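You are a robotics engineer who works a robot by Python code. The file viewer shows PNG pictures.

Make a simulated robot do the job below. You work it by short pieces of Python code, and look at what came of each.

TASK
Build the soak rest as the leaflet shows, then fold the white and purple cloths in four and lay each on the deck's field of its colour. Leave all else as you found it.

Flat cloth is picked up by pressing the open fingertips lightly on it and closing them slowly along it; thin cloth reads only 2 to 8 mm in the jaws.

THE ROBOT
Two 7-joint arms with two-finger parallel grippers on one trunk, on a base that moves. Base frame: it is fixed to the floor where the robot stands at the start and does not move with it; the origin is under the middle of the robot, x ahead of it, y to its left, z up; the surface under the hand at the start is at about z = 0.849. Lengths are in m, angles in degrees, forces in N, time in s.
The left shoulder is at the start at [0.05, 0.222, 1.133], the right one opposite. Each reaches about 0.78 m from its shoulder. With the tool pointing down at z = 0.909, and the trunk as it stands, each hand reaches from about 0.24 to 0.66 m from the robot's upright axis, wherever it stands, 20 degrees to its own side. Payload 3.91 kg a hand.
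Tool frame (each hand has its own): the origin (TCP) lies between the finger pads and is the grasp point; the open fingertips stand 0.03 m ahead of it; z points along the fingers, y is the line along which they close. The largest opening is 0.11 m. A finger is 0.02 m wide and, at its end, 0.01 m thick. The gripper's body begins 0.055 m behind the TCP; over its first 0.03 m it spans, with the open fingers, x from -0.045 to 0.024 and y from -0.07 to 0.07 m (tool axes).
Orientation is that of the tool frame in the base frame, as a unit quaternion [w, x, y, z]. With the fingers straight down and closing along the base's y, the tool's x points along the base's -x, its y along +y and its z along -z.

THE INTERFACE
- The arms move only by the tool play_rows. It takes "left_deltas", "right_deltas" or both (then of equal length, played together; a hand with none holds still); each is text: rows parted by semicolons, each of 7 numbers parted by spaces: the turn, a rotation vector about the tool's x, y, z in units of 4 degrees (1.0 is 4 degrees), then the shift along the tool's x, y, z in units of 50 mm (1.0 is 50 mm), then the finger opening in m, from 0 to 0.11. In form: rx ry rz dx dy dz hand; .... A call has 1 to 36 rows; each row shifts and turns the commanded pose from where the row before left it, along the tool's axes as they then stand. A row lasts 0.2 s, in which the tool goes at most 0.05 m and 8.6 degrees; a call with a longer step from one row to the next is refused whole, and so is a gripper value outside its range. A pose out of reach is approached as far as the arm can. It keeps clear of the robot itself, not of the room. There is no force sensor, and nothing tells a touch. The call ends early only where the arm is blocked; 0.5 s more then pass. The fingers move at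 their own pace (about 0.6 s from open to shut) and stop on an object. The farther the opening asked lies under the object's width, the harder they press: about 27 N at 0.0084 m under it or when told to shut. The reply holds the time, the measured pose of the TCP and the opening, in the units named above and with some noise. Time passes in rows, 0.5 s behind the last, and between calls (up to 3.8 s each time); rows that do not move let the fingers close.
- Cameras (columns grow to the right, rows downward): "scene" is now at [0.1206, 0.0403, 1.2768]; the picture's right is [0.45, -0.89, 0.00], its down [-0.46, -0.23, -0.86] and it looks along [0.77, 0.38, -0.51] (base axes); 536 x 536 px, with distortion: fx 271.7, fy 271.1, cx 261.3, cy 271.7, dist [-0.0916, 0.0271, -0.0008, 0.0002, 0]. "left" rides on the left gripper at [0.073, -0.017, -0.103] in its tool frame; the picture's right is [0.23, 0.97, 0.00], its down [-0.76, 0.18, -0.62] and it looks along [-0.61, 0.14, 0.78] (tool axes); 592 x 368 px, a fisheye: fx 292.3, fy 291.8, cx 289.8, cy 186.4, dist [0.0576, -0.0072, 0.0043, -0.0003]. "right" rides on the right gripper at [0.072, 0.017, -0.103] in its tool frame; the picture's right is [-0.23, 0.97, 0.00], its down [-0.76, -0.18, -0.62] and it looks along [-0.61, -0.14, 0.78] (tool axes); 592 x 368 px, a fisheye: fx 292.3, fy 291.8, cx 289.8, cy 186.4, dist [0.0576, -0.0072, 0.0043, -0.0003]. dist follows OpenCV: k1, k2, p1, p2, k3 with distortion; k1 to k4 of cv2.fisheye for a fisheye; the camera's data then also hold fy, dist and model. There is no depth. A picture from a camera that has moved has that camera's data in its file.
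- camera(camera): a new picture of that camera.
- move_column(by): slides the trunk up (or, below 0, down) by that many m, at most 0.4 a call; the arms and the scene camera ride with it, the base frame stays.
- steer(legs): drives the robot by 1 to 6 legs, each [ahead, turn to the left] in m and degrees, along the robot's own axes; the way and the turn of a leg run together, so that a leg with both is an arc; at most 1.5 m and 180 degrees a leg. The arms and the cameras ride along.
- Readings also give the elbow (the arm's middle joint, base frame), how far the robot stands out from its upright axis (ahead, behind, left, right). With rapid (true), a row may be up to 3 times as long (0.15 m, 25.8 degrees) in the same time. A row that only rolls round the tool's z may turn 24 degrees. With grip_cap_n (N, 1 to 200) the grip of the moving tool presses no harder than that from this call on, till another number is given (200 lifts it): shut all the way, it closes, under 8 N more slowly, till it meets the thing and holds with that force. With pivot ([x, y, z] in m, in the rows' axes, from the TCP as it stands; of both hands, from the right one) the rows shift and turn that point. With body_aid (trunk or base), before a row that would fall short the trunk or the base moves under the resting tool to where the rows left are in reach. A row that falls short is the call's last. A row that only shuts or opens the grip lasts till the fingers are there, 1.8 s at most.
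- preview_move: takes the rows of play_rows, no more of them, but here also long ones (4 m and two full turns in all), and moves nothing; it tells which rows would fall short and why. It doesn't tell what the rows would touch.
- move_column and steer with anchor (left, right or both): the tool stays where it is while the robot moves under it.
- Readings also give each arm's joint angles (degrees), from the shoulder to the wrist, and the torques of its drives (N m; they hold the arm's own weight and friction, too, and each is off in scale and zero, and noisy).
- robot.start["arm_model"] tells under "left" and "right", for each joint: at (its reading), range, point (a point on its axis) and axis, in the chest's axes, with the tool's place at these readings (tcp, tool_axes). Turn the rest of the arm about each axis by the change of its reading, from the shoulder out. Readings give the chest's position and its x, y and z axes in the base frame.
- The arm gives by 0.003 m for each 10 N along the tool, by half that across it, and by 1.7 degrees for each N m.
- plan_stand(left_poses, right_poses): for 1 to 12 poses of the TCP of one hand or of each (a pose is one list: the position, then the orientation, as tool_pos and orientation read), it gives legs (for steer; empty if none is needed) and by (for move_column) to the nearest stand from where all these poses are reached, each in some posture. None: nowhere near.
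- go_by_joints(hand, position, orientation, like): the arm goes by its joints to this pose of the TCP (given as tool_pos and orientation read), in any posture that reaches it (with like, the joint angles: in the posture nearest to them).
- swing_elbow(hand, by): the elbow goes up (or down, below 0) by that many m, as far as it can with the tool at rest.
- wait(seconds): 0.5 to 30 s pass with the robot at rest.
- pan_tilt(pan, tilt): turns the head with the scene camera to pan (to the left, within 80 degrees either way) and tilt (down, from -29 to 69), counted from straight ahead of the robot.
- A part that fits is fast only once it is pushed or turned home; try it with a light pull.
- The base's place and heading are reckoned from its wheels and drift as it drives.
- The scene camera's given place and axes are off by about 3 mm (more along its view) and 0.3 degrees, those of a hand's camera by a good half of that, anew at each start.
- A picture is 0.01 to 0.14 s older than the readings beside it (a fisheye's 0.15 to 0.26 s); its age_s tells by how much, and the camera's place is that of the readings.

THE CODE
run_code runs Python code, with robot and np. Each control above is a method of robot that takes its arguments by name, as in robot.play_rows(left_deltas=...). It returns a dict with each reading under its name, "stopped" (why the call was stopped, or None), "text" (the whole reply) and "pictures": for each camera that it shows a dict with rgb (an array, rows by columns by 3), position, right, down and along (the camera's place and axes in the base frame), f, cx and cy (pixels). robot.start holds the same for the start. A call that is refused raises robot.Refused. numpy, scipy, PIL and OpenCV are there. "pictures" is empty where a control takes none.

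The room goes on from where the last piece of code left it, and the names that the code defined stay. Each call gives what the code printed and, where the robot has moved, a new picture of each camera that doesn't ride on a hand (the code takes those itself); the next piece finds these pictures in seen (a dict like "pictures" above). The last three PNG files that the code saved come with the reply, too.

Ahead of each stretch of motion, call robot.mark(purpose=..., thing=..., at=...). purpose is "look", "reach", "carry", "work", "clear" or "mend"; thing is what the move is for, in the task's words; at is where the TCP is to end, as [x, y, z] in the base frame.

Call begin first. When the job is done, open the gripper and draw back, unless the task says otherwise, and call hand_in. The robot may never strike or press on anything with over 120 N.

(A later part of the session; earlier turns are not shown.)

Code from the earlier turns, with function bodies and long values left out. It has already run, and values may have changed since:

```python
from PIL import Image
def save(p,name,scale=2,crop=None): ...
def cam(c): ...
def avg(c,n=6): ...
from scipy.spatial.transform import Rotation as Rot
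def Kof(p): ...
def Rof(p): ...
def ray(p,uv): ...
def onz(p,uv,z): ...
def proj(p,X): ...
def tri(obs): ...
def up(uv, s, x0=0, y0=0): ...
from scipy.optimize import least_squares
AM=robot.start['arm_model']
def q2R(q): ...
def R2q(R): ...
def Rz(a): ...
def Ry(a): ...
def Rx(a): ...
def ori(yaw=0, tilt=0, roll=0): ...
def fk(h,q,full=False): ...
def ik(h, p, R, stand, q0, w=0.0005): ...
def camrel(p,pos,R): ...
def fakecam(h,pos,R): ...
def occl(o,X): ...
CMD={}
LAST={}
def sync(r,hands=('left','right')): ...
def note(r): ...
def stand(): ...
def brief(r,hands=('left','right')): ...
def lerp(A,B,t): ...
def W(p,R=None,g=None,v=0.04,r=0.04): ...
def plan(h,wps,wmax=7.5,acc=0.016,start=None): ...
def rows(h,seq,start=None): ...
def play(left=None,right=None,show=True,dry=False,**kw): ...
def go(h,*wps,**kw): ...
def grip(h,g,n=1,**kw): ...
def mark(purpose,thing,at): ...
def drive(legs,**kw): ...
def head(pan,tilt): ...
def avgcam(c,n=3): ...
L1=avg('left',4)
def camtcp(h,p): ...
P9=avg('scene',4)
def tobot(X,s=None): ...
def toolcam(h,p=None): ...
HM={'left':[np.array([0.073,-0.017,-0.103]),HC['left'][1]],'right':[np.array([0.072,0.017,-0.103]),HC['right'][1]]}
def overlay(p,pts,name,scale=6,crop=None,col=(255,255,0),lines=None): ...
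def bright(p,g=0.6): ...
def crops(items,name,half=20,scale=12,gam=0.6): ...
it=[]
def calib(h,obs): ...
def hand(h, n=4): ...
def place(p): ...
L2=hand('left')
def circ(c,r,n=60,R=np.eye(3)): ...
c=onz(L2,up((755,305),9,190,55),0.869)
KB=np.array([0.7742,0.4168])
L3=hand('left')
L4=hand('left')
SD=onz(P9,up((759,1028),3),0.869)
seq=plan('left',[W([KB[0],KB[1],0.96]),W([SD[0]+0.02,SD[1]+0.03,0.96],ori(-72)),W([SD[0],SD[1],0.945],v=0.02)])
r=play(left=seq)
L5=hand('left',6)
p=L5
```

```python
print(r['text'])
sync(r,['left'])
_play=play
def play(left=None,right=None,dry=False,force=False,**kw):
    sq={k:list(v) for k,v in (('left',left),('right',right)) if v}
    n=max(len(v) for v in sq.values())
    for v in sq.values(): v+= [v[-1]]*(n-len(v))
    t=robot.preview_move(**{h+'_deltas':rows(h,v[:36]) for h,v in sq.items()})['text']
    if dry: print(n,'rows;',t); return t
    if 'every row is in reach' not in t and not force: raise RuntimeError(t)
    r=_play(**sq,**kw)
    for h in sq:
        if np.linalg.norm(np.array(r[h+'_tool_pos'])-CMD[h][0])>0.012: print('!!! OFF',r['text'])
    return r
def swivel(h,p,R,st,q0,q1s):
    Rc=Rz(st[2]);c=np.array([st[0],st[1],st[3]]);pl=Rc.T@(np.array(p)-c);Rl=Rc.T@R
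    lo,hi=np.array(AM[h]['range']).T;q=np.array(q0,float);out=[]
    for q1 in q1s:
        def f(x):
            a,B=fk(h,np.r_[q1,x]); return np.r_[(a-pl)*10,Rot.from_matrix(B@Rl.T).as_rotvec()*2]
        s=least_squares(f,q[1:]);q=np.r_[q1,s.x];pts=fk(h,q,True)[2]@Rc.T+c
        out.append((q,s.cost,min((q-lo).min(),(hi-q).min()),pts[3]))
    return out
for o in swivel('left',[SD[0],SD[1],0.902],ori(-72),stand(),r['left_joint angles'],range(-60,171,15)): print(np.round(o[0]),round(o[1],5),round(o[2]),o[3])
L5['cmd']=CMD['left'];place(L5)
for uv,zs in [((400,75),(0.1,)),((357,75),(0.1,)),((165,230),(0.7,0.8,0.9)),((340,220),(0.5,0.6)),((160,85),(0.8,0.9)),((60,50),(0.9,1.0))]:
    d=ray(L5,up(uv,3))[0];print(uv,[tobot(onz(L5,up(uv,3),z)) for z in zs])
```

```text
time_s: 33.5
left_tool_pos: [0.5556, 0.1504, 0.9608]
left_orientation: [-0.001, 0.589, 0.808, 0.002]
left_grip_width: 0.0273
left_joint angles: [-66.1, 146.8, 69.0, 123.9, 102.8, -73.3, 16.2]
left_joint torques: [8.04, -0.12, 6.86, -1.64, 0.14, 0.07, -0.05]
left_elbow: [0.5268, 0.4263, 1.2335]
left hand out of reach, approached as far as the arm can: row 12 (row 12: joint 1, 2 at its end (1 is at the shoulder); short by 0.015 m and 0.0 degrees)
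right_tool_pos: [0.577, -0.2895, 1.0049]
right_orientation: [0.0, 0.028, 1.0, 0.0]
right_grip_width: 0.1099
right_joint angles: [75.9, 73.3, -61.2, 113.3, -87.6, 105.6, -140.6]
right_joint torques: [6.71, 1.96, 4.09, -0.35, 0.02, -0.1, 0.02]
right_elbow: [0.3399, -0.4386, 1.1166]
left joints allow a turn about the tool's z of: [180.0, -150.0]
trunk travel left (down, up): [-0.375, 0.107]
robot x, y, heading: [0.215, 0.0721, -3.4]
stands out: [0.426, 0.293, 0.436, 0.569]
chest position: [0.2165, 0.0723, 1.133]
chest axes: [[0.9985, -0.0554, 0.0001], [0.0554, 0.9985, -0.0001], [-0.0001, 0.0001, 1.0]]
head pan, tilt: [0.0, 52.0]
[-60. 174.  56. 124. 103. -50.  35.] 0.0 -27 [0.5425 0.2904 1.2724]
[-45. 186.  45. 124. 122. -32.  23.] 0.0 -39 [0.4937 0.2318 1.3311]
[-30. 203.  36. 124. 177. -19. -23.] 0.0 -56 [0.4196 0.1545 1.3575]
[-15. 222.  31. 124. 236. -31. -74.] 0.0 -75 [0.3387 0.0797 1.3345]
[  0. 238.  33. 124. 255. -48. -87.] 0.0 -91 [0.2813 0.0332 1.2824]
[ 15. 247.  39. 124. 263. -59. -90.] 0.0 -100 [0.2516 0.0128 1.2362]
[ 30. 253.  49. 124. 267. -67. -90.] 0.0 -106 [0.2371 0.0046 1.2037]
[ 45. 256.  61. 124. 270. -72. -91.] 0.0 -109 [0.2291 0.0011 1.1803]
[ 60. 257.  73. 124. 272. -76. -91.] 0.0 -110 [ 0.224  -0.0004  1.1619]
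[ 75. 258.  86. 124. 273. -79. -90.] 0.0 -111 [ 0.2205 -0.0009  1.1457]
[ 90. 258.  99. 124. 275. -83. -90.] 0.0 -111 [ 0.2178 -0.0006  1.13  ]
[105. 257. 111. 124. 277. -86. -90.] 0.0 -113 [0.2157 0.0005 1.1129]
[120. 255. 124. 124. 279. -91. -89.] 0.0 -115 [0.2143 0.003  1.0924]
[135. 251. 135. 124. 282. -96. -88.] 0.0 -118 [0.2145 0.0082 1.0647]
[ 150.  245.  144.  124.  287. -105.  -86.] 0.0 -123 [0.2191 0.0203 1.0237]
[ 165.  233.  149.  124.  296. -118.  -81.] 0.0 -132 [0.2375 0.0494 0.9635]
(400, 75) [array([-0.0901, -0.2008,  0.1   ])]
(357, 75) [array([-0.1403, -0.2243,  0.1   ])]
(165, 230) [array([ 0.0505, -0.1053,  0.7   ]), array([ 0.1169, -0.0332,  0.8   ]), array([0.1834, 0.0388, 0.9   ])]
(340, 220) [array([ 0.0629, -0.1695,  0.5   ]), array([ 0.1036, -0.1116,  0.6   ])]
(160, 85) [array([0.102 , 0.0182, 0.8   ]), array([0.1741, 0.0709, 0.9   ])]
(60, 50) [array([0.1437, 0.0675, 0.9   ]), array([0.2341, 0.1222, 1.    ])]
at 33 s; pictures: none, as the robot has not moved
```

```python
q_now=np.array(LAST['left_joint angles'])
def world_fk(h,q,st=None):
    st=st or stand();a,B,pts=fk(h,q,True);Rc=Rz(st[2]);c=np.array([st[0],st[1],st[3]]);return Rc@a+c,Rc@B,pts@Rc.T+c
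sw=swivel('left',[SD[0],SD[1],0.96],ori(-72),stand(),[120,6,-124,124,103,-50,35],range(130,40,-10))
for o in sw: print(np.round(o[0]),round(o[1],5),round(o[2]),o[3])
for o in sw[1:5]:
    print('--',np.round(o[0]))
    for t in np.linspace(0,1,7):
        a,B,pts=world_fk('left',q_now+(o[0]-q_now)*t);print(np.round(a,3),np.round(B[:,2],2),np.round(pts[3],2))
print(robot.plan_stand(left_poses=[[SD[0],SD[1],0.902]+R2q(ori(-72))])['text'])
```

```text
[ 130.    9. -120.  124.  117.  -53.   27.] 0.0 20 [0.5137 0.3052 1.3163]
[ 120.   13. -112.  124.  109.  -63.   32.] 0.0 20 [0.5394 0.3271 1.2736]
[ 110.   16. -103.  124.  102.  -73.   35.] 0.0 20 [0.5571 0.3409 1.2283]
[100.  18. -95. 124.  97. -83.  37.] 0.0 20 [0.5676 0.3476 1.1816]
[ 90.  18. -86. 124.  92. -93.  37.] 0.0 20 [0.5716 0.3479 1.1343]
[  80.   17.  -78.  124.   87. -103.   37.] 0.0 12 [0.5691 0.3417 1.0866]
[  70.   14.  -70.  124.   82. -113.   36.] 0.0 2 [0.5594 0.3287 1.0392]
[  60.    9.  -61.  124.   75. -124.   34.] 0.0 -9 [0.5416 0.3077 0.993 ]
[  50.    3.  -54.  124.   65. -135.   28.] 0.0 -20 [0.5143 0.2777 0.9505]
-- [ 120.   13. -112.  124.  109.  -63.   32.]
[0.555 0.149 0.963] [ 0.  0. -1.] [0.53 0.43 1.23]
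[0.61  0.315 1.01 ] [ 0.15  0.05 -0.99] [0.41 0.52 1.27]
[0.597 0.378 1.005] [ 0.21 -0.21 -0.96] [0.32 0.58 1.2 ]
[0.601 0.301 0.986] [ 0.18 -0.57 -0.8 ] [0.34 0.58 1.09]
[0.58  0.151 1.01 ] [-0.05 -0.74 -0.67] [0.44 0.53 1.05]
[0.507 0.049 1.012] [-0.23 -0.52 -0.82] [0.54 0.43 1.13]
[0.495 0.07  0.96 ] [-0. -0. -1.] [0.54 0.33 1.27]
-- [ 110.   16. -103.  124.  102.  -73.   35.]
[0.555 0.149 0.963] [ 0.  0. -1.] [0.53 0.43 1.23]
[0.609 0.316 1.007] [ 0.14  0.08 -0.99] [0.41 0.52 1.27]
[0.593 0.388 1.001] [ 0.18 -0.13 -0.98] [0.32 0.58 1.2 ]
[0.592 0.326 0.971] [ 0.15 -0.47 -0.87] [0.33 0.58 1.09]
[0.582 0.184 0.984] [-0.03 -0.66 -0.75] [0.43 0.53 1.04]
[0.523 0.073 0.996] [-0.2  -0.48 -0.85] [0.53 0.45 1.1 ]
[0.495 0.07  0.96 ] [-0. -0. -1.] [0.56 0.34 1.23]
-- [100.  18. -95. 124.  97. -83.  37.]
[0.555 0.149 0.963] [ 0.  0. -1.] [0.53 0.43 1.23]
[0.608 0.317 1.005] [ 0.13  0.11 -0.99] [0.42 0.52 1.27]
[0.588 0.396 0.997] [ 0.14 -0.07 -0.99] [0.33 0.58 1.2 ]
[0.582 0.347 0.959] [ 0.11 -0.39 -0.92] [0.33 0.58 1.1 ]
[0.579 0.214 0.961] [-0.04 -0.58 -0.82] [0.41 0.54 1.03]
[0.532 0.096 0.98 ] [-0.19 -0.44 -0.88] [0.52 0.45 1.07]
[0.495 0.07  0.96 ] [-0. -0. -1.] [0.57 0.35 1.18]
-- [ 90.  18. -86. 124.  92. -93.  37.]
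[0.555 0.149 0.963] [ 0.  0. -1.] [0.53 0.43 1.23]
[0.607 0.318 1.002] [ 0.12  0.13 -0.98] [0.42 0.52 1.26]
[0.583 0.404 0.992] [ 0.1  -0.01 -0.99] [0.33 0.58 1.2 ]
[0.572 0.365 0.948] [ 0.06 -0.31 -0.95] [0.32 0.58 1.1 ]
[0.572 0.24  0.941] [-0.07 -0.5  -0.87] [0.4  0.54 1.02]
[0.537 0.118 0.963] [-0.19 -0.38 -0.9 ] [0.51 0.45 1.04]
[0.495 0.07  0.96 ] [-0. -0. -1.] [0.57 0.35 1.13]
legs: []
by: 0.0
at 33 s; pictures: scene
```

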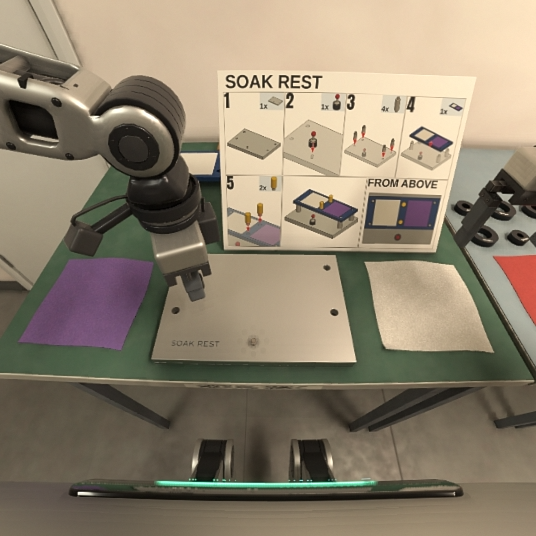

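```python
mark('mend','stylus with the red ball',[SD[0],SD[1],0.955])
try:
    r=note(robot.go_by_joints(hand='left',position=[float(SD[0]),float(SD[1]),0.955],orientation=R2q(ori(-72)),like=[110,16,-103,124,102,-73,35]))
    CMD['left']=(np.array([SD[0],SD[1],0.955]),ori(-72));brief(r,['left'])
    L6=hand('left',6);save(bright(L6,0.8),'l.png',3)
    p=L6;print(p['camtcp'][0]-p['cmd'][0],p['read']-p['cmd'][0])
except robot.Refused as e: print('refused',e)
```

```text
refused it found no way there; nothing moved
at 33 s; pictures: scene
```

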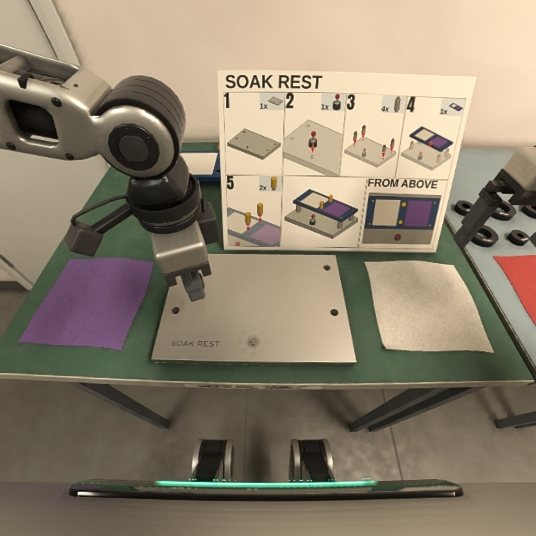

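```python
ok=False
for yv in (0.21,0.24,0.27):
    tp=np.array([0.56,yv,0.97])
    q,e1,e2,_=ik('left',tp,ori(-72),stand(),[105,30,-100,124,102,-73,15])
    path_=np.array([world_fk('left',q_now+(q-q_now)*t)[0] for t in np.linspace(0,1,21)])
    print(yv,np.round(q),e1,path_.min(0),path_.max(0))
    mark('mend','stylus with the red ball',tp)
    try:
        r=note(robot.go_by_joints(hand='left',position=tp.tolist(),orientation=R2q(ori(-72)),like=[float(x) for x in q]));ok=True;break
    except robot.Refused as e: print('refused',e)
if ok:
    CMD['left']=(tp,ori(-72));brief(r,['left'])
    mark('carry','stylus with the red ball',[SD[0],SD[1],0.902])
    r=go('left',W([SD[0],SD[1],0.946]))
    L6=hand('left',6);save(bright(L6,0.8),'l.png',3)
    p=L6;print(p['camtcp'][0]-p['cmd'][0],p['read']-p['cmd'][0])
```

```text
0.21 [ 109.   48. -105.  128.  100.  -82.    8.] 1.46440011801122e-07 [0.5548 0.1493 0.9603] [0.605  0.4175 1.0195]
refused it found no way there; nothing moved
0.24 [ 109.   55. -105.  129.   99.  -83.    4.] 2.1041244460618047e-07 [0.5548 0.1493 0.9598] [0.6039 0.424  1.0223]
refused it found no way there; nothing moved
0.27 [ 109.   61. -105.  130.   98.  -85.   -2.] 2.763557632107129e-07 [0.5541 0.1493 0.9597] [0.6033 0.434  1.0261]
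refused it found no way there; nothing moved
at 33 s; pictures: scene
```

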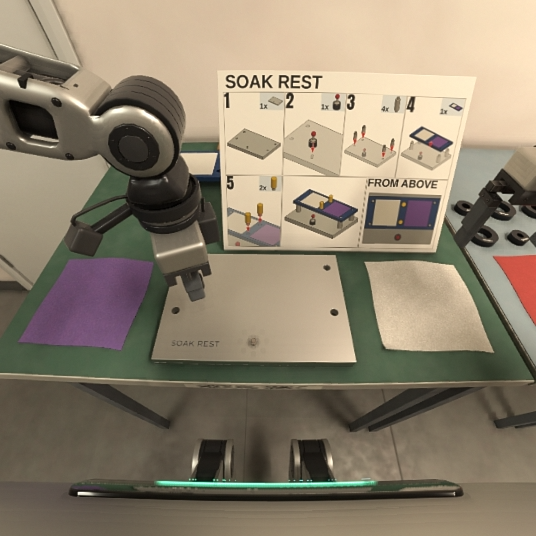

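```python
mark('mend','stylus with the red ball',[0.56,0.33,0.98])
r=go('left',W([0.56,0.33,0.98],ori(-72)))
q_now=np.array(LAST['left_joint angles'])
ok=False
for tp in ([SD[0],SD[1],0.955],[0.52,0.16,0.97],[0.54,0.25,0.98],[0.55,0.33,0.98]):
    tp=np.array(tp)
    q,e1,e2,_=ik('left',tp,ori(-72),stand(),[105,30,-100,124,102,-73,15])
    path_=np.array([world_fk('left',q_now+(q-q_now)*t)[0] for t in np.linspace(0,1,21)])
    print(tp,np.round(q),e1,path_.min(0),path_.max(0))
    mark('mend','stylus with the red ball',tp)
    try:
        r=note(robot.go_by_joints(hand='left',position=tp.tolist(),orientation=R2q(ori(-72)),like=[float(x) for x in q]));ok=True;break
    except robot.Refused as e: print('refused',e)
if ok:
    CMD['left']=(tp,ori(-72));brief(r,['left'])
    if tp[1]>0.1:
        mark('carry','stylus with the red ball',[SD[0],SD[1],0.902])
        r=go('left',W([SD[0],SD[1],0.946]))
    L6=hand('left',6);save(bright(L6,0.8),'l.png',3)
    p=L6;print(p['camtcp'][0]-p['cmd'][0],p['read']-p['cmd'][0])
```

```text
t 35.5 stopped None stand [ 0.2177  0.0732 -3.1757  1.1339]
  left [0.5608 0.3301 0.9793] err mm [ 0.8  0.1 -0.7] rot [-0.3 -0.1 -0.2] grip 0.0273 q [-44.0, 111.0, 46.6, 129.6, 102.2, -80.7, -15.4] tq [5.6, 4.56, 6.98, -1.04, -0.08, 0.0, 0.01] elbow [0.3884, 0.5606, 1.2127]
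[0.4953 0.0699 0.955 ] [ 107.   16. -102.  124.  100.  -75.   36.] 1.6172667759170545e-07 [0.4885 0.055  0.9544] [0.5664 0.3655 0.9916]
refused it found no way there; nothing moved
[0.52 0.16 0.97] [ 109.   37. -103.  132.  101.  -79.   23.] 8.870807511729633e-08 [0.5154 0.146  0.9603] [0.5608 0.3658 0.9814]
refused it found no way there; nothing moved
[0.54 0.25 0.98] [ 111.   58. -104.  134.  100.  -85.    5.] 2.5371605600990416e-07 [0.5374 0.2423 0.9635] [0.5608 0.3751 0.9833]
refused it found no way there; nothing moved
[0.55 0.33 0.98] [ 109.   75. -103.  132.   98.  -91.  -12.] 4.2005085351815317e-07 [0.537  0.3283 0.9666] [0.5608 0.3949 0.9867]
refused it found no way there; nothing moved
at 36 s; pictures: scene
```

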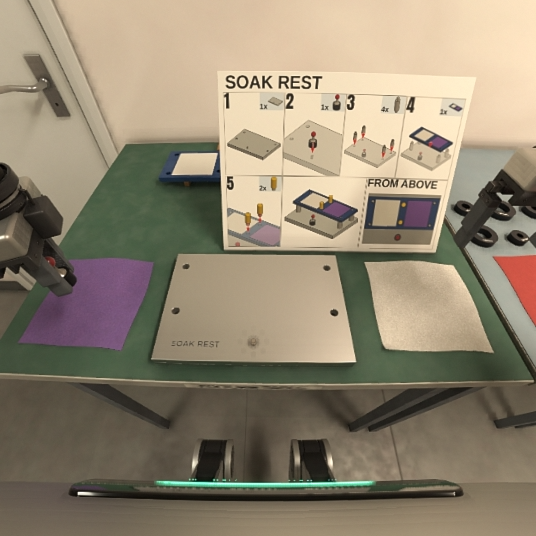

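```python
ok=False
for tp in ([SD[0],SD[1],0.98],[0.52,0.16,1.02],[0.55,0.33,1.04]):
  tp=np.array(tp)
  sw=swivel('left',tp,ori(-72),stand(),ik('left',tp,ori(-72),stand(),[105,30,-100,124,102,-73,15])[0],[100,90,80,120,135])
  for q,cst,mg,el in sw:
    if mg<3 or cst>1e-5: continue
    path_=np.array([world_fk('left',q_now+(q-q_now)*t)[0] for t in np.linspace(0,1,21)])
    print(tp,np.round(q),path_.min(0),path_.max(0))
    mark('mend','stylus with the red ball',tp)
    try:
        r=note(robot.go_by_joints(hand='left',position=tp.tolist(),orientation=R2q(ori(-72)),like=[float(x) for x in q]));ok=True;break
    except robot.Refused as e: print('refused',e)
  if ok:break
if ok:
    CMD['left']=(tp,ori(-72));brief(r,['left'])
```

```text
[0.4953 0.0699 0.98  ] [100.  18. -91. 124.  99. -87.  37.] [0.4947 0.0667 0.9553] [0.5629 0.369  0.9966]
refused it found no way there; nothing moved
[0.4953 0.0699 0.98  ] [ 90.  17. -82. 124.  94. -96.  38.] [0.4953 0.0699 0.9441] [0.5608 0.3751 0.985 ]
refused it found no way there; nothing moved
[0.4953 0.0699 0.98  ] [  80.   15.  -74.  124.   89. -106.   38.] [0.4953 0.0699 0.9314] [0.5608 0.3812 0.98  ]
refused it found no way there; nothing moved
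[0.4953 0.0699 0.98  ] [ 120.   15. -108.  124.  111.  -67.   31.] [0.4795 0.0454 0.9731] [0.5722 0.3596 1.0293]
refused it found no way there; nothing moved
[0.4953 0.0699 0.98  ] [ 135.    8. -120.  124.  123.  -52.   23.] [0.4514 0.0209 0.98  ] [0.5743 0.3517 1.0626]
refused it found no way there; nothing moved
[0.52 0.16 1.02] [100.  38. -83. 130. 105. -95.  24.] [0.52   0.16   0.9759] [0.5608 0.3704 1.02  ]
refused it found no way there; nothing moved
[0.52 0.16 1.02] [  90.   36.  -73.  130.  101. -103.   26.] [0.52   0.16   0.9709] [0.5608 0.3741 1.02  ]
refused it found no way there; nothing moved
[0.52 0.16 1.02] [ 120.   37. -103.  130.  112.  -80.   19.] [0.5154 0.1457 0.98  ] [0.5608 0.3624 1.0224]
refused it found no way there; nothing moved
[0.52 0.16 1.02] [ 135.   33. -118.  130.  120.  -67.   13.] [0.5028 0.1229 0.98  ] [0.5608 0.357  1.0329]
refused it found no way there; nothing moved
[0.55 0.33 1.04] [ 100.   73.  -79.  129.  105. -104.  -11.] [0.5381 0.33   0.98  ] [0.5608 0.3946 1.04  ]
refused it found no way there; nothing moved
[0.55 0.33 1.04] [  90.   72.  -68.  129.  104. -107.  -10.] [0.5375 0.33   0.98  ] [0.5608 0.395  1.04  ]
refused it found no way there; nothing moved
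[0.55 0.33 1.04] [  80.   70.  -57.  129.  103. -111.   -9.] [0.5367 0.33   0.98  ] [0.5608 0.3959 1.04  ]
refused it found no way there; nothing moved
[0.55 0.33 1.04] [ 120.   73. -101.  129.  108.  -98.  -12.] [0.5393 0.3271 0.98  ] [0.5608 0.3924 1.04  ]
refused it found no way there; nothing moved
[0.55 0.33 1.04] [ 135.   71. -118.  129.  110.  -93.  -14.] [0.5405 0.3178 0.98  ] [0.5608 0.3898 1.04  ]
refused it found no way there; nothing moved
at 36 s; pictures: scene
```

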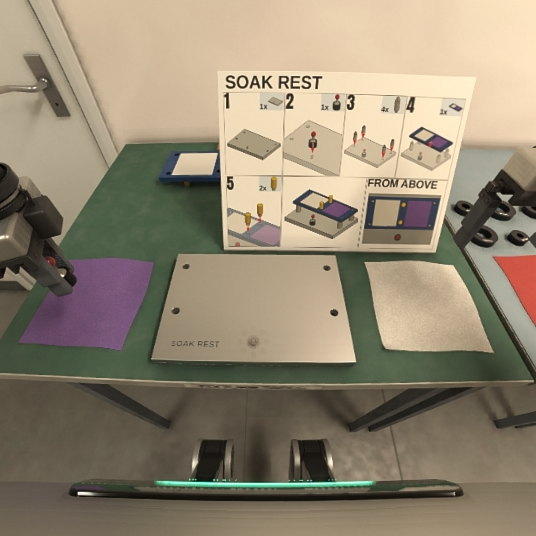

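```python
st=stand();Rc=Rz(st[2]);c=np.array([st[0],st[1],st[3]])
a,B,pts=world_fk('left',q_now);print(pts, np.linalg.norm(pts[3]-pts[1]),np.linalg.norm(pts[5]-pts[3]))
for tp in ([0.55,0.40,0.97],[0.54,0.42,0.97],[0.54,0.44,0.97],[0.53,0.42,0.97],[0.52,0.40,0.97]):
    q=ik('left',tp,ori(-72),st,q_now)[0]
    print(tp,np.round(q))
    out=[]
    for q2 in (110,100,95,90,85,80,70):
        pl=Rc.T@(np.array(tp)-c);Rl=Rc.T@ori(-72)
        def f(x):
            a,B=fk('left',np.r_[x[0],q2,x[1:]]); return np.r_[(a-pl)*10,Rot.from_matrix(B@Rl.T).as_rotvec()*2]
        s=least_squares(f,np.r_[q[0],q[2:]]);q=np.r_[s.x[0],q2,s.x[1:]]
        print('    ',np.round(q),round(s.cost,5))
```

```text
[[0.2764 0.228  1.1339]
 [0.2799 0.2923 1.1339]
 [0.3068 0.3743 1.1569]
 [0.3883 0.5594 1.2108]
 [0.4548 0.4933 1.2006]
 [0.5606 0.3313 1.17  ]
 [0.5606 0.3309 1.115 ]] 0.29831534745133276 0.28877764890336777
[0.55, 0.4, 0.97] [-42.  94.  46. 128.  95. -92. -28.]
     [ -7. 110.   3. 128. 103. -74. -31.] 0.0
     [-13. 100.  14. 128.  98. -85. -29.] 0.0
     [-29.  95.  33. 128.  96. -90. -28.] 0.0
     [-266.   90.  272.  130.   94.  -93.  -29.] 0.004
     [-320.   85.  327.  128.   92.  -98.  -27.] 0.0
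     [-336.   80.  346.  128.   89. -104.  -27.] 0.0
     [-342.   70.  357.  128.   84. -114.  -28.] 0.0
[0.54, 0.42, 0.97] [-43.  88.  50. 128.  93. -96. -32.]
     [  5. 110. -10. 128. 103. -74. -35.] 0.0
     [ 13. 100. -13. 128.  98. -85. -33.] 0.0
     [ 25.  95. -22. 128.  96. -90. -32.] 0.0
     [ 275.   90. -269.  128.   94.  -96.  -31.] 0.00159
     [ 205.   85. -201.  128.   96.  -90.  -32.] 0.0
     [ 193.   80. -193.  128.   98.  -85.  -33.] 0.0
     [ 185.   70. -190.  128.  103.  -74.  -35.] 0.0
[0.54, 0.44, 0.97] [-44.  85.  52. 126.  91. -99. -36.]
     [ 12. 110. -18. 126. 103. -75. -39.] 0.0
     [ 28. 100. -27. 126.  98. -86. -37.] 0.0
     [ 62.  95. -57. 126.  95. -92. -37.] 0.0
     [-447.   90.  452.  124.   93.  -97.  -34.] 0.00982
     [-478.   85.  483.  126.   95.  -92.  -37.] 0.0
     [-512.   80.  513.  126.   98.  -85.  -37.] 0.0
     [-528.   70.  522.  126.  103.  -75.  -39.] 0.0
[0.53, 0.42, 0.97] [-43.  85.  51. 130.  92. -98. -32.]
     [ 11. 110. -15. 130. 103. -75. -35.] 0.0
     [ 24. 100. -23. 130.  98. -85. -33.] 0.0
     [ 50.  95. -46. 130.  95. -91. -32.] 0.0
     [ 274.   90. -268.  129.   94.  -97.  -30.] 0.00647
     [ 230.   85. -226.  130.   95.  -91.  -32.] 0.0
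     [ 204.   80. -203.  130.   98.  -85.  -33.] 0.0
     [ 191.   70. -195.  130.  103.  -75.  -35.] 0.0
[0.52, 0.4, 0.97] [-43.  87.  50. 134.  93. -97. -27.]
     [  8. 110. -12. 134. 103. -74. -30.] 0.0
     [ 18. 100. -16. 134.  98. -85. -28.] 0.0
     [ 35.  95. -30. 134.  96. -90. -27.] 0.0
     [ 273.   90. -267.  133.   94.  -96.  -25.] 0.00279
     [ 215.   85. -210.  134.   96.  -90.  -27.] 0.0
     [ 198.   80. -196.  134.   98.  -85.  -28.] 0.0
     [ 188.   70. -192.  134.  103.  -74.  -30.] 0.0
at 36 s; pictures: none, as the robot has not moved
```

```python
for via in ([[0.54,0.45,0.97]],[[0.53,0.47,0.97],[0.62,0.42,0.96]],[[0.52,0.46,1.0],[0.60,0.44,0.95]],[[0.50,0.46,0.95],[0.60,0.44,0.95]],[[0.50,0.46,0.95],[0.58,0.44,1.03]],[[0.52,0.52,0.96],[0.62,0.46,0.96]]):
    seq=plan('left',[W(v) for v in via]+[W([SD[0],SD[1],0.946])])
    print(via);play(left=seq,dry=True)
```

```text
[[0.54, 0.45, 0.97]]
15 rows; left hand would fall short: row 12, 13, 14, 15 (row 12: joint 1, 2 at its end (1 is at the shoulder); short by 0.031 m and 0.0 degrees; another posture of the arm reaches the last pose; with body_aid the robot looks for a place from which the rows are in reach)
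[[0.53, 0.47, 0.97], [0.62, 0.42, 0.96]]
18 rows; left hand would fall short: row 15, 16, 17, 18 (row 15: joint 1, 2 at its end (1 is at the shoulder); short by 0.034 m and 0.0 degrees; another posture of the arm reaches the last pose; with body_aid the robot looks for a place from which the rows are in reach)
[[0.52, 0.46, 1.0], [0.6, 0.44, 0.95]]
18 rows; left hand would fall short: row 15, 16, 17, 18 (row 15: joint 1, 2 at its end (1 is at the shoulder); short by 0.033 m and 0.0 degrees; another posture of the arm reaches the last pose; with body_aid the robot looks for a place from which the rows are in reach)
[[0.5, 0.46, 0.95], [0.6, 0.44, 0.95]]
18 rows; left hand would fall short: row 15, 16, 17, 18 (row 15: joint 1, 2 at its end (1 is at the shoulder); short by 0.032 m and 0.0 degrees; another posture of the arm reaches the last pose; with body_aid the robot looks for a place from which the rows are in reach)
[[0.5, 0.46, 0.95], [0.58, 0.44, 1.03]]
18 rows; left hand would fall short: row 15, 16, 17, 18 (row 15: joint 1, 2 at its end (1 is at the shoulder); short by 0.025 m and 0.0 degrees; another posture of the arm reaches the last pose; with body_aid the robot looks for a place from which the rows are in reach)
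[[0.52, 0.52, 0.96], [0.62, 0.46, 0.96]]
20 rows; left hand would fall short: row 17, 18, 19, 20 (row 17: joint 1, 2 at its end (1 is at the shoulder); short by 0.029 m and 0.0 degrees; another posture of the arm reaches the last pose; with body_aid the robot looks for a place from which the rows are in reach)
at 36 s; pictures: scene
```

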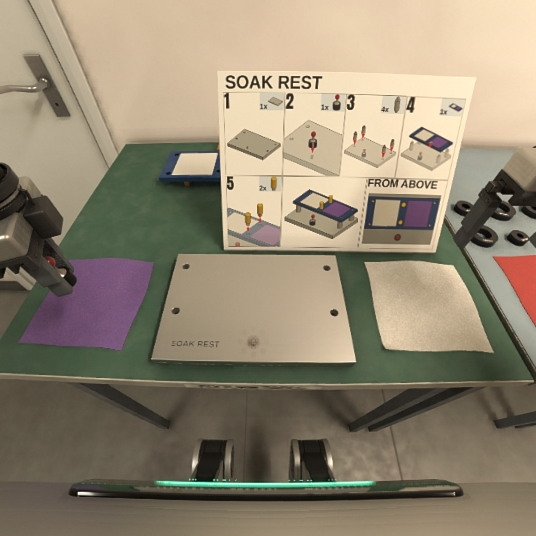

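```python
mark('mend','stylus with the red ball',[0.543,0.413,0.965])
r=go('left',W([0.543,0.413,0.965]))
r=note(robot.swing_elbow(hand='left',by=-0.13));brief(r,['left'])
seq=plan('left',[W([SD[0],SD[1],0.946])]);play(left=seq,dry=True)
```

```text
t 36.9 stopped None stand [ 0.2178  0.0732 -3.1814  1.1339]
  left [0.5428 0.4118 0.9623] err mm [-0.2 -1.2 -2.7] rot [-0.3 -0.1 -0.2] grip 0.0273 q [-37.5, 89.2, 42.2, 128.7, 92.7, -93.8, -30.7] tq [3.6, 6.96, 7.05, -0.28, -0.11, 0.07, -0.04] elbow [0.3142, 0.5875, 1.1274]
t 39.5 stopped None stand [ 0.2182  0.0727 -3.1757  1.1307]
  left [0.5429 0.4116 0.9621] err mm [-0.1 -1.4 -2.9] rot [-0.3 -0.1 -0.2] grip 0.0273 q [-37.3, 89.4, 42.2, 128.7, 93.0, -93.9, -30.6] tq [4.23, 6.61, 7.21, 0.01, 0.0, 0.01, -0.03] elbow [0.3141, 0.5885, 1.128]
12 rows; every row is in reach
at 40 s; pictures: scene
```

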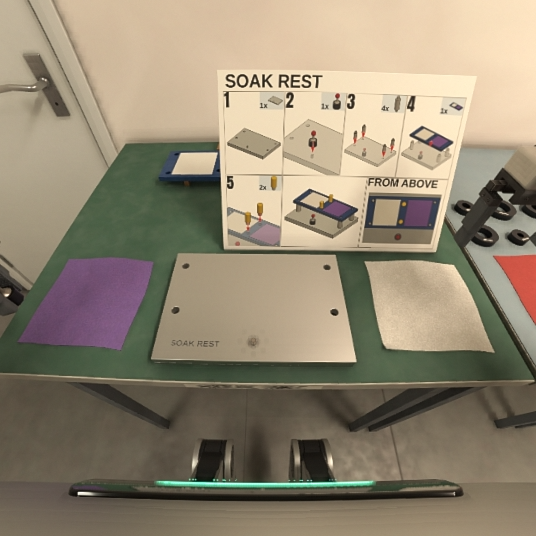

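```python
print(r['text'])
mark('carry','stylus with the red ball',[SD[0],SD[1],0.902])
r=play(left=seq)
L6=hand('left',6);save(bright(L6,0.8),'l.png',3)
p=L6;print(p['camtcp'][0]-p['cmd'][0],p['read']-p['cmd'][0])
```

```text
time_s: 39.5
left_tool_pos: [0.5429, 0.4116, 0.9621]
left_orientation: [0.002, 0.589, 0.808, -0.002]
left_grip_width: 0.0273
left_joint angles: [-37.3, 89.4, 42.2, 128.7, 93.0, -93.9, -30.6]
left_joint torques: [4.23, 6.61, 7.21, 0.01, 0.0, 0.01, -0.03]
left_elbow: [0.3141, 0.5885, 1.128]
left hand out of reach, approached as far as the arm can: row 1
right_tool_pos: [0.5771, -0.2896, 1.0047]
right_orientation: [0.0, 0.028, 1.0, 0.0]
right_grip_width: 0.1099
right_joint angles: [76.0, 73.3, -61.2, 113.3, -87.5, 105.7, -140.6]
right_joint torques: [6.93, 2.07, 4.12, -0.1, 0.04, -0.04, 0.03]
right_elbow: [0.3394, -0.436, 1.1185]
trunk travel left (down, up): [-0.373, 0.109]
robot x, y, heading: [0.215, 0.0721, -3.4]
stands out: [0.427, 0.293, 0.582, 0.569]
chest position: [0.2182, 0.0727, 1.1307]
chest axes: [[0.9985, -0.0554, -0.0001], [0.0554, 0.9985, -0.0001], [0.0001, 0.0001, 1.0]]
head pan, tilt: [0.0, 52.0]
time_s: 44.1
left_tool_pos: [0.5058, 0.1282, 0.9491]
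left_orientation: [0.016, 0.589, 0.808, -0.028]
left_grip_width: 0.0273
left_joint angles: [-67.6, 147.8, 75.0, 132.4, 102.2, -71.9, 27.2]
left_joint torques: [7.26, -0.38, 6.75, -1.04, 0.01, 0.06, -0.02]
left_elbow: [0.5309, 0.42, 1.204]
right_tool_pos: [0.5771, -0.2897, 1.0047]
right_orientation: [0.0, 0.028, 1.0, 0.0]
right_grip_width: 0.1099
right_joint angles: [89.0, 73.7, -72.4, 112.3, -83.8, 105.4, -140.6]
right_joint torques: [6.53, -0.25, 4.12, -0.6, 0.01, -0.03, 0.04]
right_elbow: [0.3401, -0.4398, 1.115]
left joints allow a turn about the tool's z of: [0.0, 0.0]
trunk travel left (down, up): [-0.354, 0.129]
robot x, y, heading: [0.215, 0.0721, -3.4]
stands out: [0.427, 0.293, 0.428, 0.568]
chest position: [0.2171, 0.0735, 1.1111]
chest axes: [[0.9985, -0.0554, 0.0], [0.0554, 0.9985, 0.0], [0.0, 0.0, 1.0]]
head pan, tilt: [0.0, 52.0]
stopped in row 12 (left hand): the arm was blocked; the commanded pose is now the measured one
t 44.1 stopped stopped in row 12 (left hand): the arm was blocked; the commanded pose is now the measured one stand [ 0.2171  0.0735 -3.1757  1.1111]
  left [0.5058 0.1282 0.9491] err mm [10.5 58.3  3.1] rot [-3.7  0.4 -0.2] grip 0.0273 q [-67.6, 147.8, 75.0, 132.4, 102.2, -71.9, 27.2] tq [7.26, -0.38, 6.75, -1.04, 0.01, 0.06, -0.02] elbow [0.5309, 0.42, 1.204]
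!!! OFF time_s: 44.1
left_tool_pos: [0.5058, 0.1282, 0.9491]
left_orientation: [0.016, 0.589, 0.808, -0.028]
left_grip_width: 0.0273
left_joint angles: [-67.6, 147.8, 75.0, 132.4, 102.2, -71.9, 27.2]
left_joint torques: [7.26, -0.38, 6.75, -1.04, 0.01, 0.06, -0.02]
left_elbow: [0.5309, 0.42, 1.204]
right_tool_pos: [0.5771, -0.2897, 1.0047]
right_orientation: [0.0, 0.028, 1.0, 0.0]
right_grip_width: 0.1099
right_joint angles: [89.0, 73.7, -72.4, 112.3, -83.8, 105.4, -140.6]
right_joint torques: [6.53, -0.25, 4.12, -0.6, 0.01, -0.03, 0.04]
right_elbow: [0.3401, -0.4398, 1.115]
left joints allow a turn about the tool's z of: [0.0, 0.0]
trunk travel left (down, up): [-0.354, 0.129]
robot x, y, heading: [0.215, 0.0721, -3.4]
stands out: [0.427, 0.293, 0.428, 0.568]
chest position: [0.2171, 0.0735, 1.1111]
chest axes: [[0.9985, -0.0554, 0.0], [0.0554, 0.9985, 0.0], [0.0, 0.0, 1.0]]
head pan, tilt: [0.0, 52.0]
stopped in row 12 (left hand): the arm was blocked; the commanded pose is now the measured one
[0.0097 0.0581 0.0036] [0.0105 0.0583 0.0031]
at 44 s; pictures: scene, l.png
```

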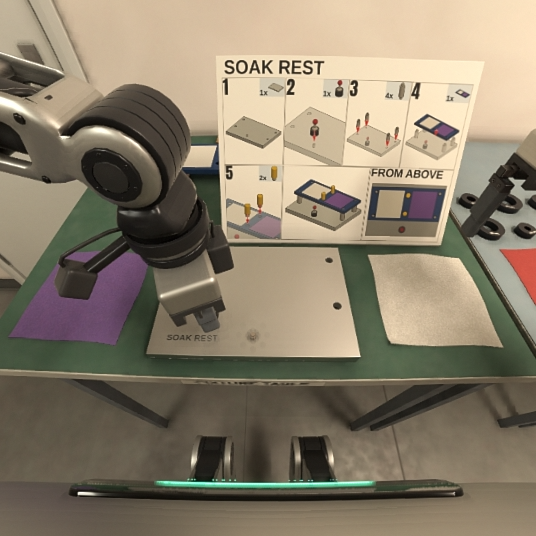

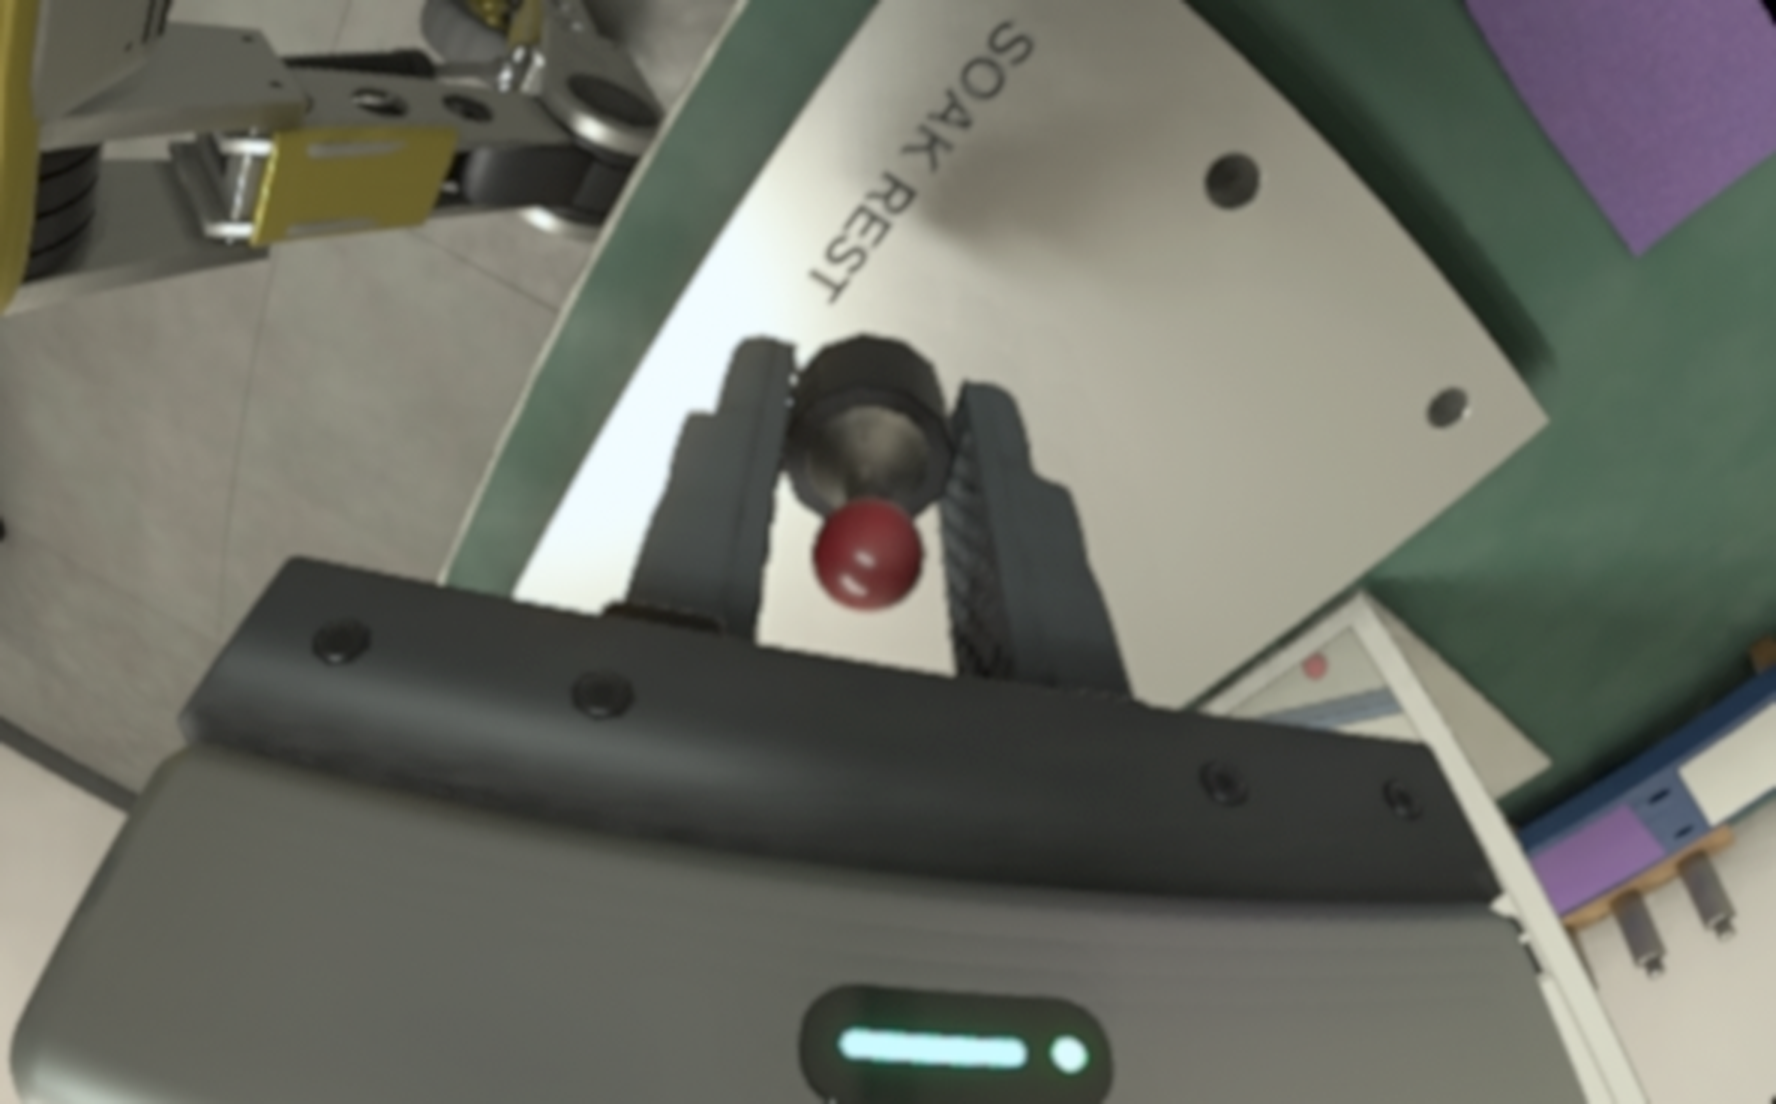

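```python
sync(r,['left']);L6['cmd']=CMD['left'];place(L6)
L6b=dict(L6);L6b['position']=L6['position']+[0,0,0.022]
for a,b in [((160,85),(262,35)),((170,133),(276,85)),((178,178),(278,132)),((155,287),(252,245)),((170,298),(268,258)),((347,170),(455,130)),((17,103),(128,48))]:
    X,e=tri([(L5,up(a,3)),(L6b,up(b,3))]);print(tobot(X),e)
st=stand()
for hd in (-20,-25,-30,-35,-40):
  for z in (0.902,0.95):
    q,e1,e2,pts=ik('left',[SD[0],SD[1],z],ori(-72),(st[0],st[1],hd,1.111),[-55,135,70,130,102,-72,10])
    print(hd,z,np.round(q),round(e1,4),round(e2,1))
```

```text
[-0.0594 -0.1004  0.5769] [array([ 0. , -0.1]), array([-0. ,  0.1])]
[-0.0228 -0.1105  0.6065] [array([-0. ,  0.1]), array([ 0. , -0.1])]
[-0.0311 -0.1566  0.5743] [array([-0. ,  0.3]), array([ 0. , -0.3])]
[-0.0163 -0.2243  0.601 ] [array([-0.1,  0.8]), array([ 0.1, -0.8])]
[ 0.0004 -0.2229  0.606 ] [array([-0.2,  1.1]), array([ 0.2, -1.1])]
[ 0.0754 -0.1105  0.5469] [array([-0.1,  0.8]), array([ 0.1, -0.8])]
[-0.0519 -0.0731  0.7111] [array([-0. , -0.6]), array([0. , 0.6])]
-20 0.902 [-64. 145.  61. 140.  94. -63.  46.] 0.0136 3.3
-20 0.95 [-64. 145.  73. 138. 103. -73.  46.] 0.0042 1.1
-25 0.902 [-64. 145.  60. 142.  93. -65.  54.] 0.0021 0.5
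-25 0.95 [-57. 144.  66. 141. 105. -68.  49.] 0.0 0.0
-30 0.902 [-64. 142.  59. 142.  95. -66.  55.] 0.0088 2.4
-30 0.95 [-64. 137.  73. 142. 105. -77.  52.] 0.0083 2.2
-35 0.902 [-64. 138.  58. 142.  97. -68.  55.] 0.019 5.2
-35 0.95 [-64. 133.  72. 142. 107. -79.  53.] 0.0187 5.0
-40 0.902 [-64. 133.  57. 142.  98. -70.  55.] 0.0294 8.0
-40 0.95 [-64. 129.  72. 142. 109. -82.  54.] 0.0295 7.7
at 44 s; pictures: none, as the robot has not moved
```

```python
def arc(s,legs):
    x,y,h=s[:3]
    for d,t in legs:
        ch=d if abs(t)<1e-6 else d*2*np.sin(np.radians(t)/2)/np.radians(t)
        x+=ch*np.cos(np.radians(h+t/2));y+=ch*np.sin(np.radians(h+t/2));h+=t
    return (x,y,h)+tuple(s[3:])
s2=arc(stand(),[[-0.10,-34]]);print(s2)
for p in ([SD[0],SD[1],0.902],[SD[0],SD[1],0.95],CMD['left'][0]):
    q,e1,e2,pts=ik('left',p,ori(-72),s2,[-55,135,70,130,102,-72,10]);print(np.round(q),e1,e2)
mark('mend','stylus with the red ball',CMD['left'][0])
r=drive([[-0.10,-34]],anchor='left')
print(r['text'])
```

```text
(np.float64(0.12460722110973782), np.float64(0.10748618301131173), np.float64(-37.17569860995554), 1.1111)
[-64. 127.  56. 133.  93. -71.  40.] 2.2565245245018603e-07 0.00010686716549376768
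[-57. 126.  60. 133. 103. -76.  37.] 1.4444215173021385e-07 7.478762011122971e-05
[-55. 109.  60. 139.  99. -84.  30.] 2.1848631007533201e-07 6.675929562560347e-05
t 44.6 stopped None stand [ 0.2171  0.0735 -3.1757  1.1111]
  left [0.5058 0.1282 0.9491] err mm [0. 0. 0.] rot [0. 0. 0.] grip 0.0273 q [-67.6, 147.8, 75.0, 132.4, 102.2, -71.9, 27.2] tq [7.02, -0.18, 6.92, -1.23, 0.01, 0.07, -0.03] elbow [0.5309, 0.42, 1.204]
  right [ 0.5771 -0.2897  1.0047] err mm [0. 0. 0.] rot [0. 0. 0.] grip 0.1099 q [89.0, 73.7, -72.4, 112.3, -83.8, 105.4, -140.6] tq [6.81, -0.46, 4.03, -0.59, 0.04, 0.0, 0.06] elbow [0.3401, -0.4398, 1.115]
time_s: 44.6
left_tool_pos: [0.5058, 0.1282, 0.9491]
left_orientation: [0.016, 0.589, 0.808, -0.028]
left_grip_width: 0.0273
left_joint angles: [-67.6, 147.8, 75.0, 132.4, 102.2, -71.9, 27.2]
left_joint torques: [7.02, -0.18, 6.92, -1.23, 0.01, 0.07, -0.03]
left_elbow: [0.5309, 0.42, 1.204]
right_tool_pos: [0.5771, -0.2897, 1.0047]
right_orientation: [0.0, 0.028, 1.0, 0.0]
right_grip_width: 0.1099
right_joint angles: [89.0, 73.7, -72.4, 112.3, -83.8, 105.4, -140.6]
right_joint torques: [6.81, -0.46, 4.03, -0.59, 0.04, 0.0, 0.06]
right_elbow: [0.3401, -0.4398, 1.115]
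trunk travel left (down, up): [-0.354, 0.129]
robot x, y, heading: [0.215, 0.0721, -3.4]
stands out: [0.427, 0.293, 0.428, 0.568]
chest position: [0.2171, 0.0735, 1.1111]
chest axes: [[0.9985, -0.0554, 0.0], [0.0554, 0.9985, 0.0], [0.0, 0.0, 1.0]]
head pan, tilt: [0.0, 52.0]
cut short: leg 1
at 45 s; pictures: scene
```

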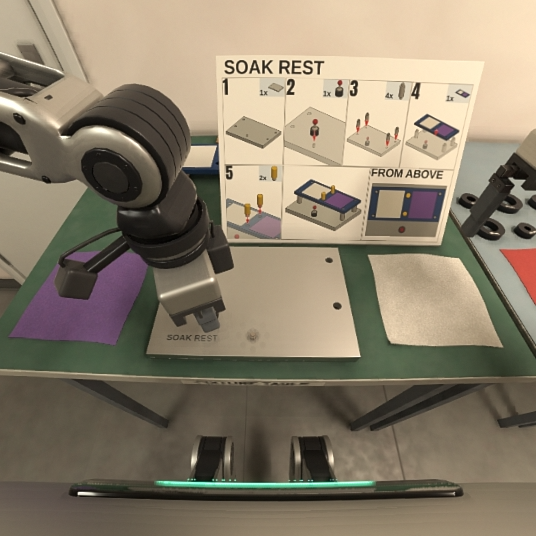

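```python
mark('mend','stylus with the red ball',[0.395,-0.009,0.949])
r=drive([[-0.10,-34]])
head(25,50)
P10=avg('scene',3);save(P10,'s.png',2.5)
seq=plan('left',[W([SD[0],SD[1],0.946],ori(-80))]);play(left=seq,dry=True)
```

```text
t 46.9 stopped None stand [  0.1262   0.1061 -36.5341   1.1116]
  left [ 0.3951 -0.0052  0.9494] err mm [0. 0. 0.] rot [0. 0. 0.] grip 0.0273 q [-67.5, 147.9, 74.9, 132.5, 102.2, -71.8, 27.3] tq [7.52, -0.65, 6.88, -0.94, -0.08, 0.14, -0.06] elbow [0.5781, 0.2233, 1.209]
  right [ 0.2258 -0.3954  1.0053] err mm [0. 0. 0.] rot [0. 0. 0.] grip 0.1099 q [88.9, 73.7, -72.4, 112.3, -83.8, 105.4, -140.6] tq [6.76, -0.4, 3.97, -0.54, 0.02, -0.04, 0.03] elbow [-0.0488, -0.3906, 1.1162]
7 rows; every row is in reach
at 48 s; pictures: scene, s.png
```

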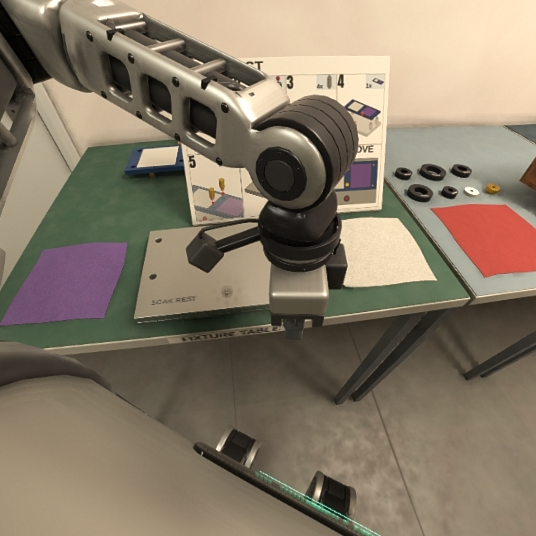

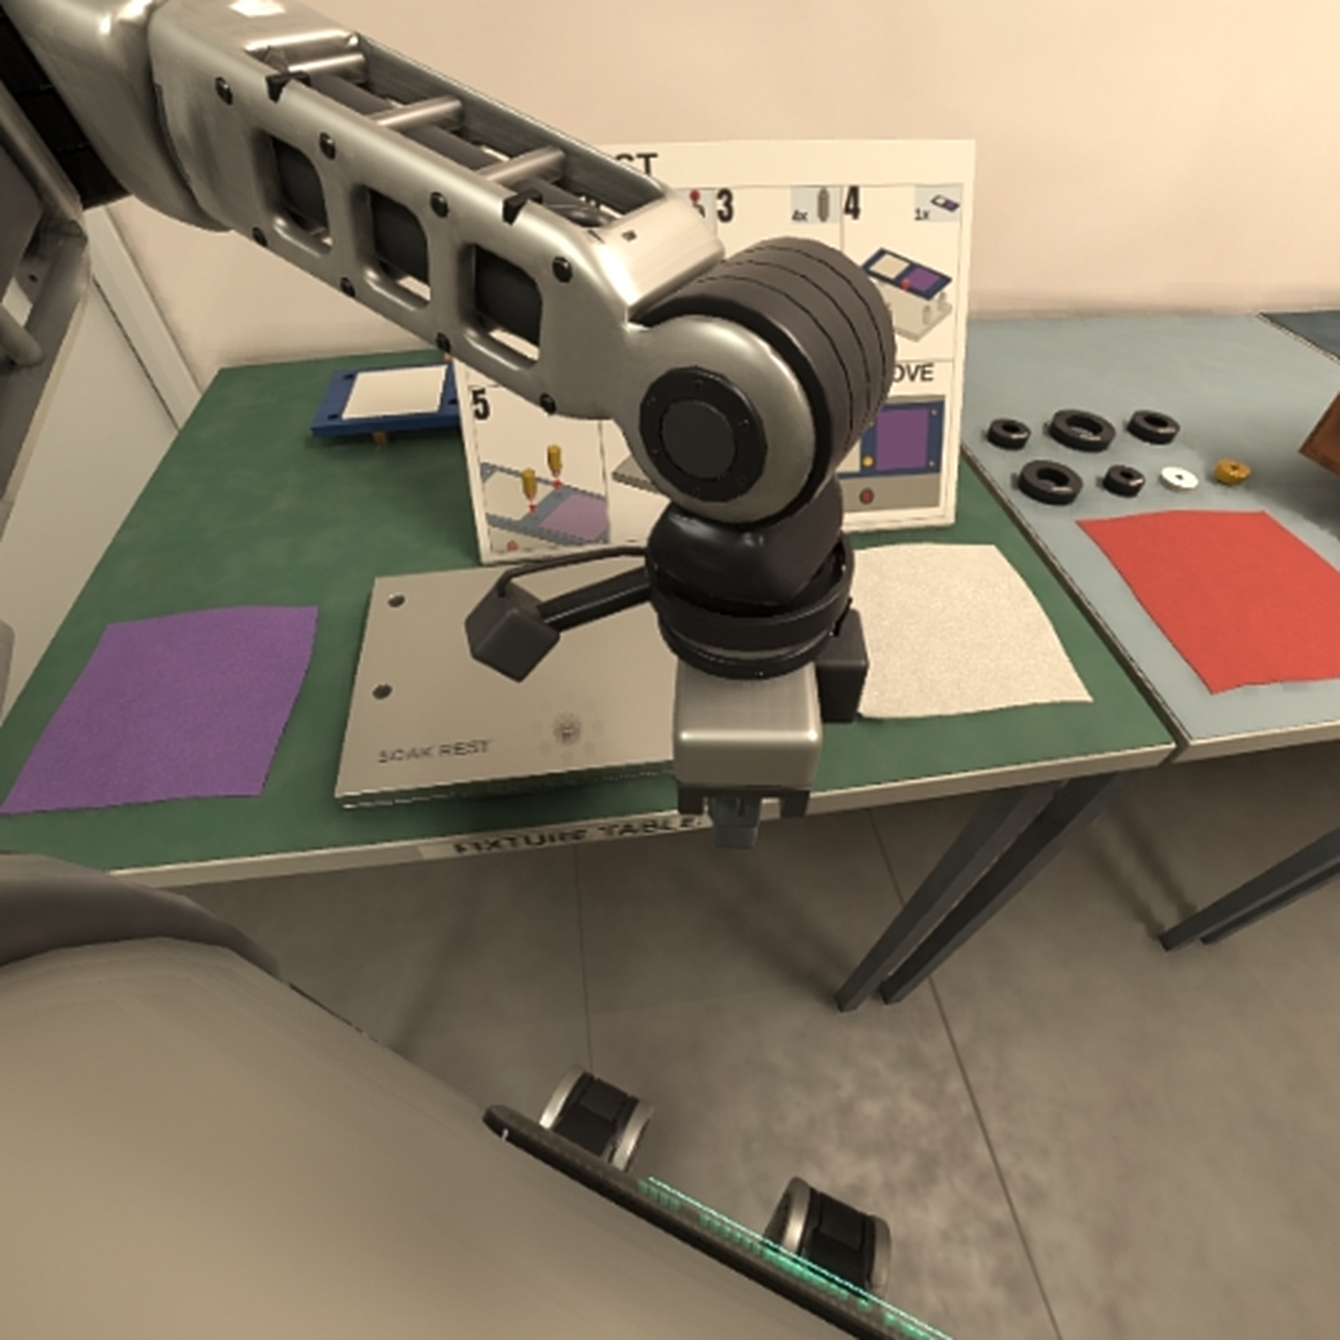

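```python
SD=onz(P10,up((567,731),2.5),0.872);print(SD)
mark('carry','stylus with the red ball',[SD[0],SD[1],0.902])
r=go('left',W([SD[0]-0.001,SD[1],0.95],ori(-100)))
L7=hand('left',6);save(bright(L7,0.8),'l.png',3)
p=L7;print(p['camtcp'][0]-p['cmd'][0],p['read']-p['cmd'][0])
```

```text
[0.495  0.0696 0.872 ]
t 49.9 stopped None stand [  0.1261   0.1059 -36.5548   1.1119]
  left [0.4951 0.0678 0.9498] err mm [ 1.1 -1.8 -0.2] rot [-0.1 -0.2  0. ] grip 0.0273 q [-49.4, 129.5, 51.3, 133.0, 104.9, -69.9, 7.8] tq [6.74, 2.3, 6.88, -1.47, 0.15, -0.07, -0.06] elbow [0.5585, 0.337, 1.2368]
[-0.0003 -0.0008 -0.0002] [ 0.0011 -0.0018 -0.0002]
at 50 s; pictures: scene, l.png
```

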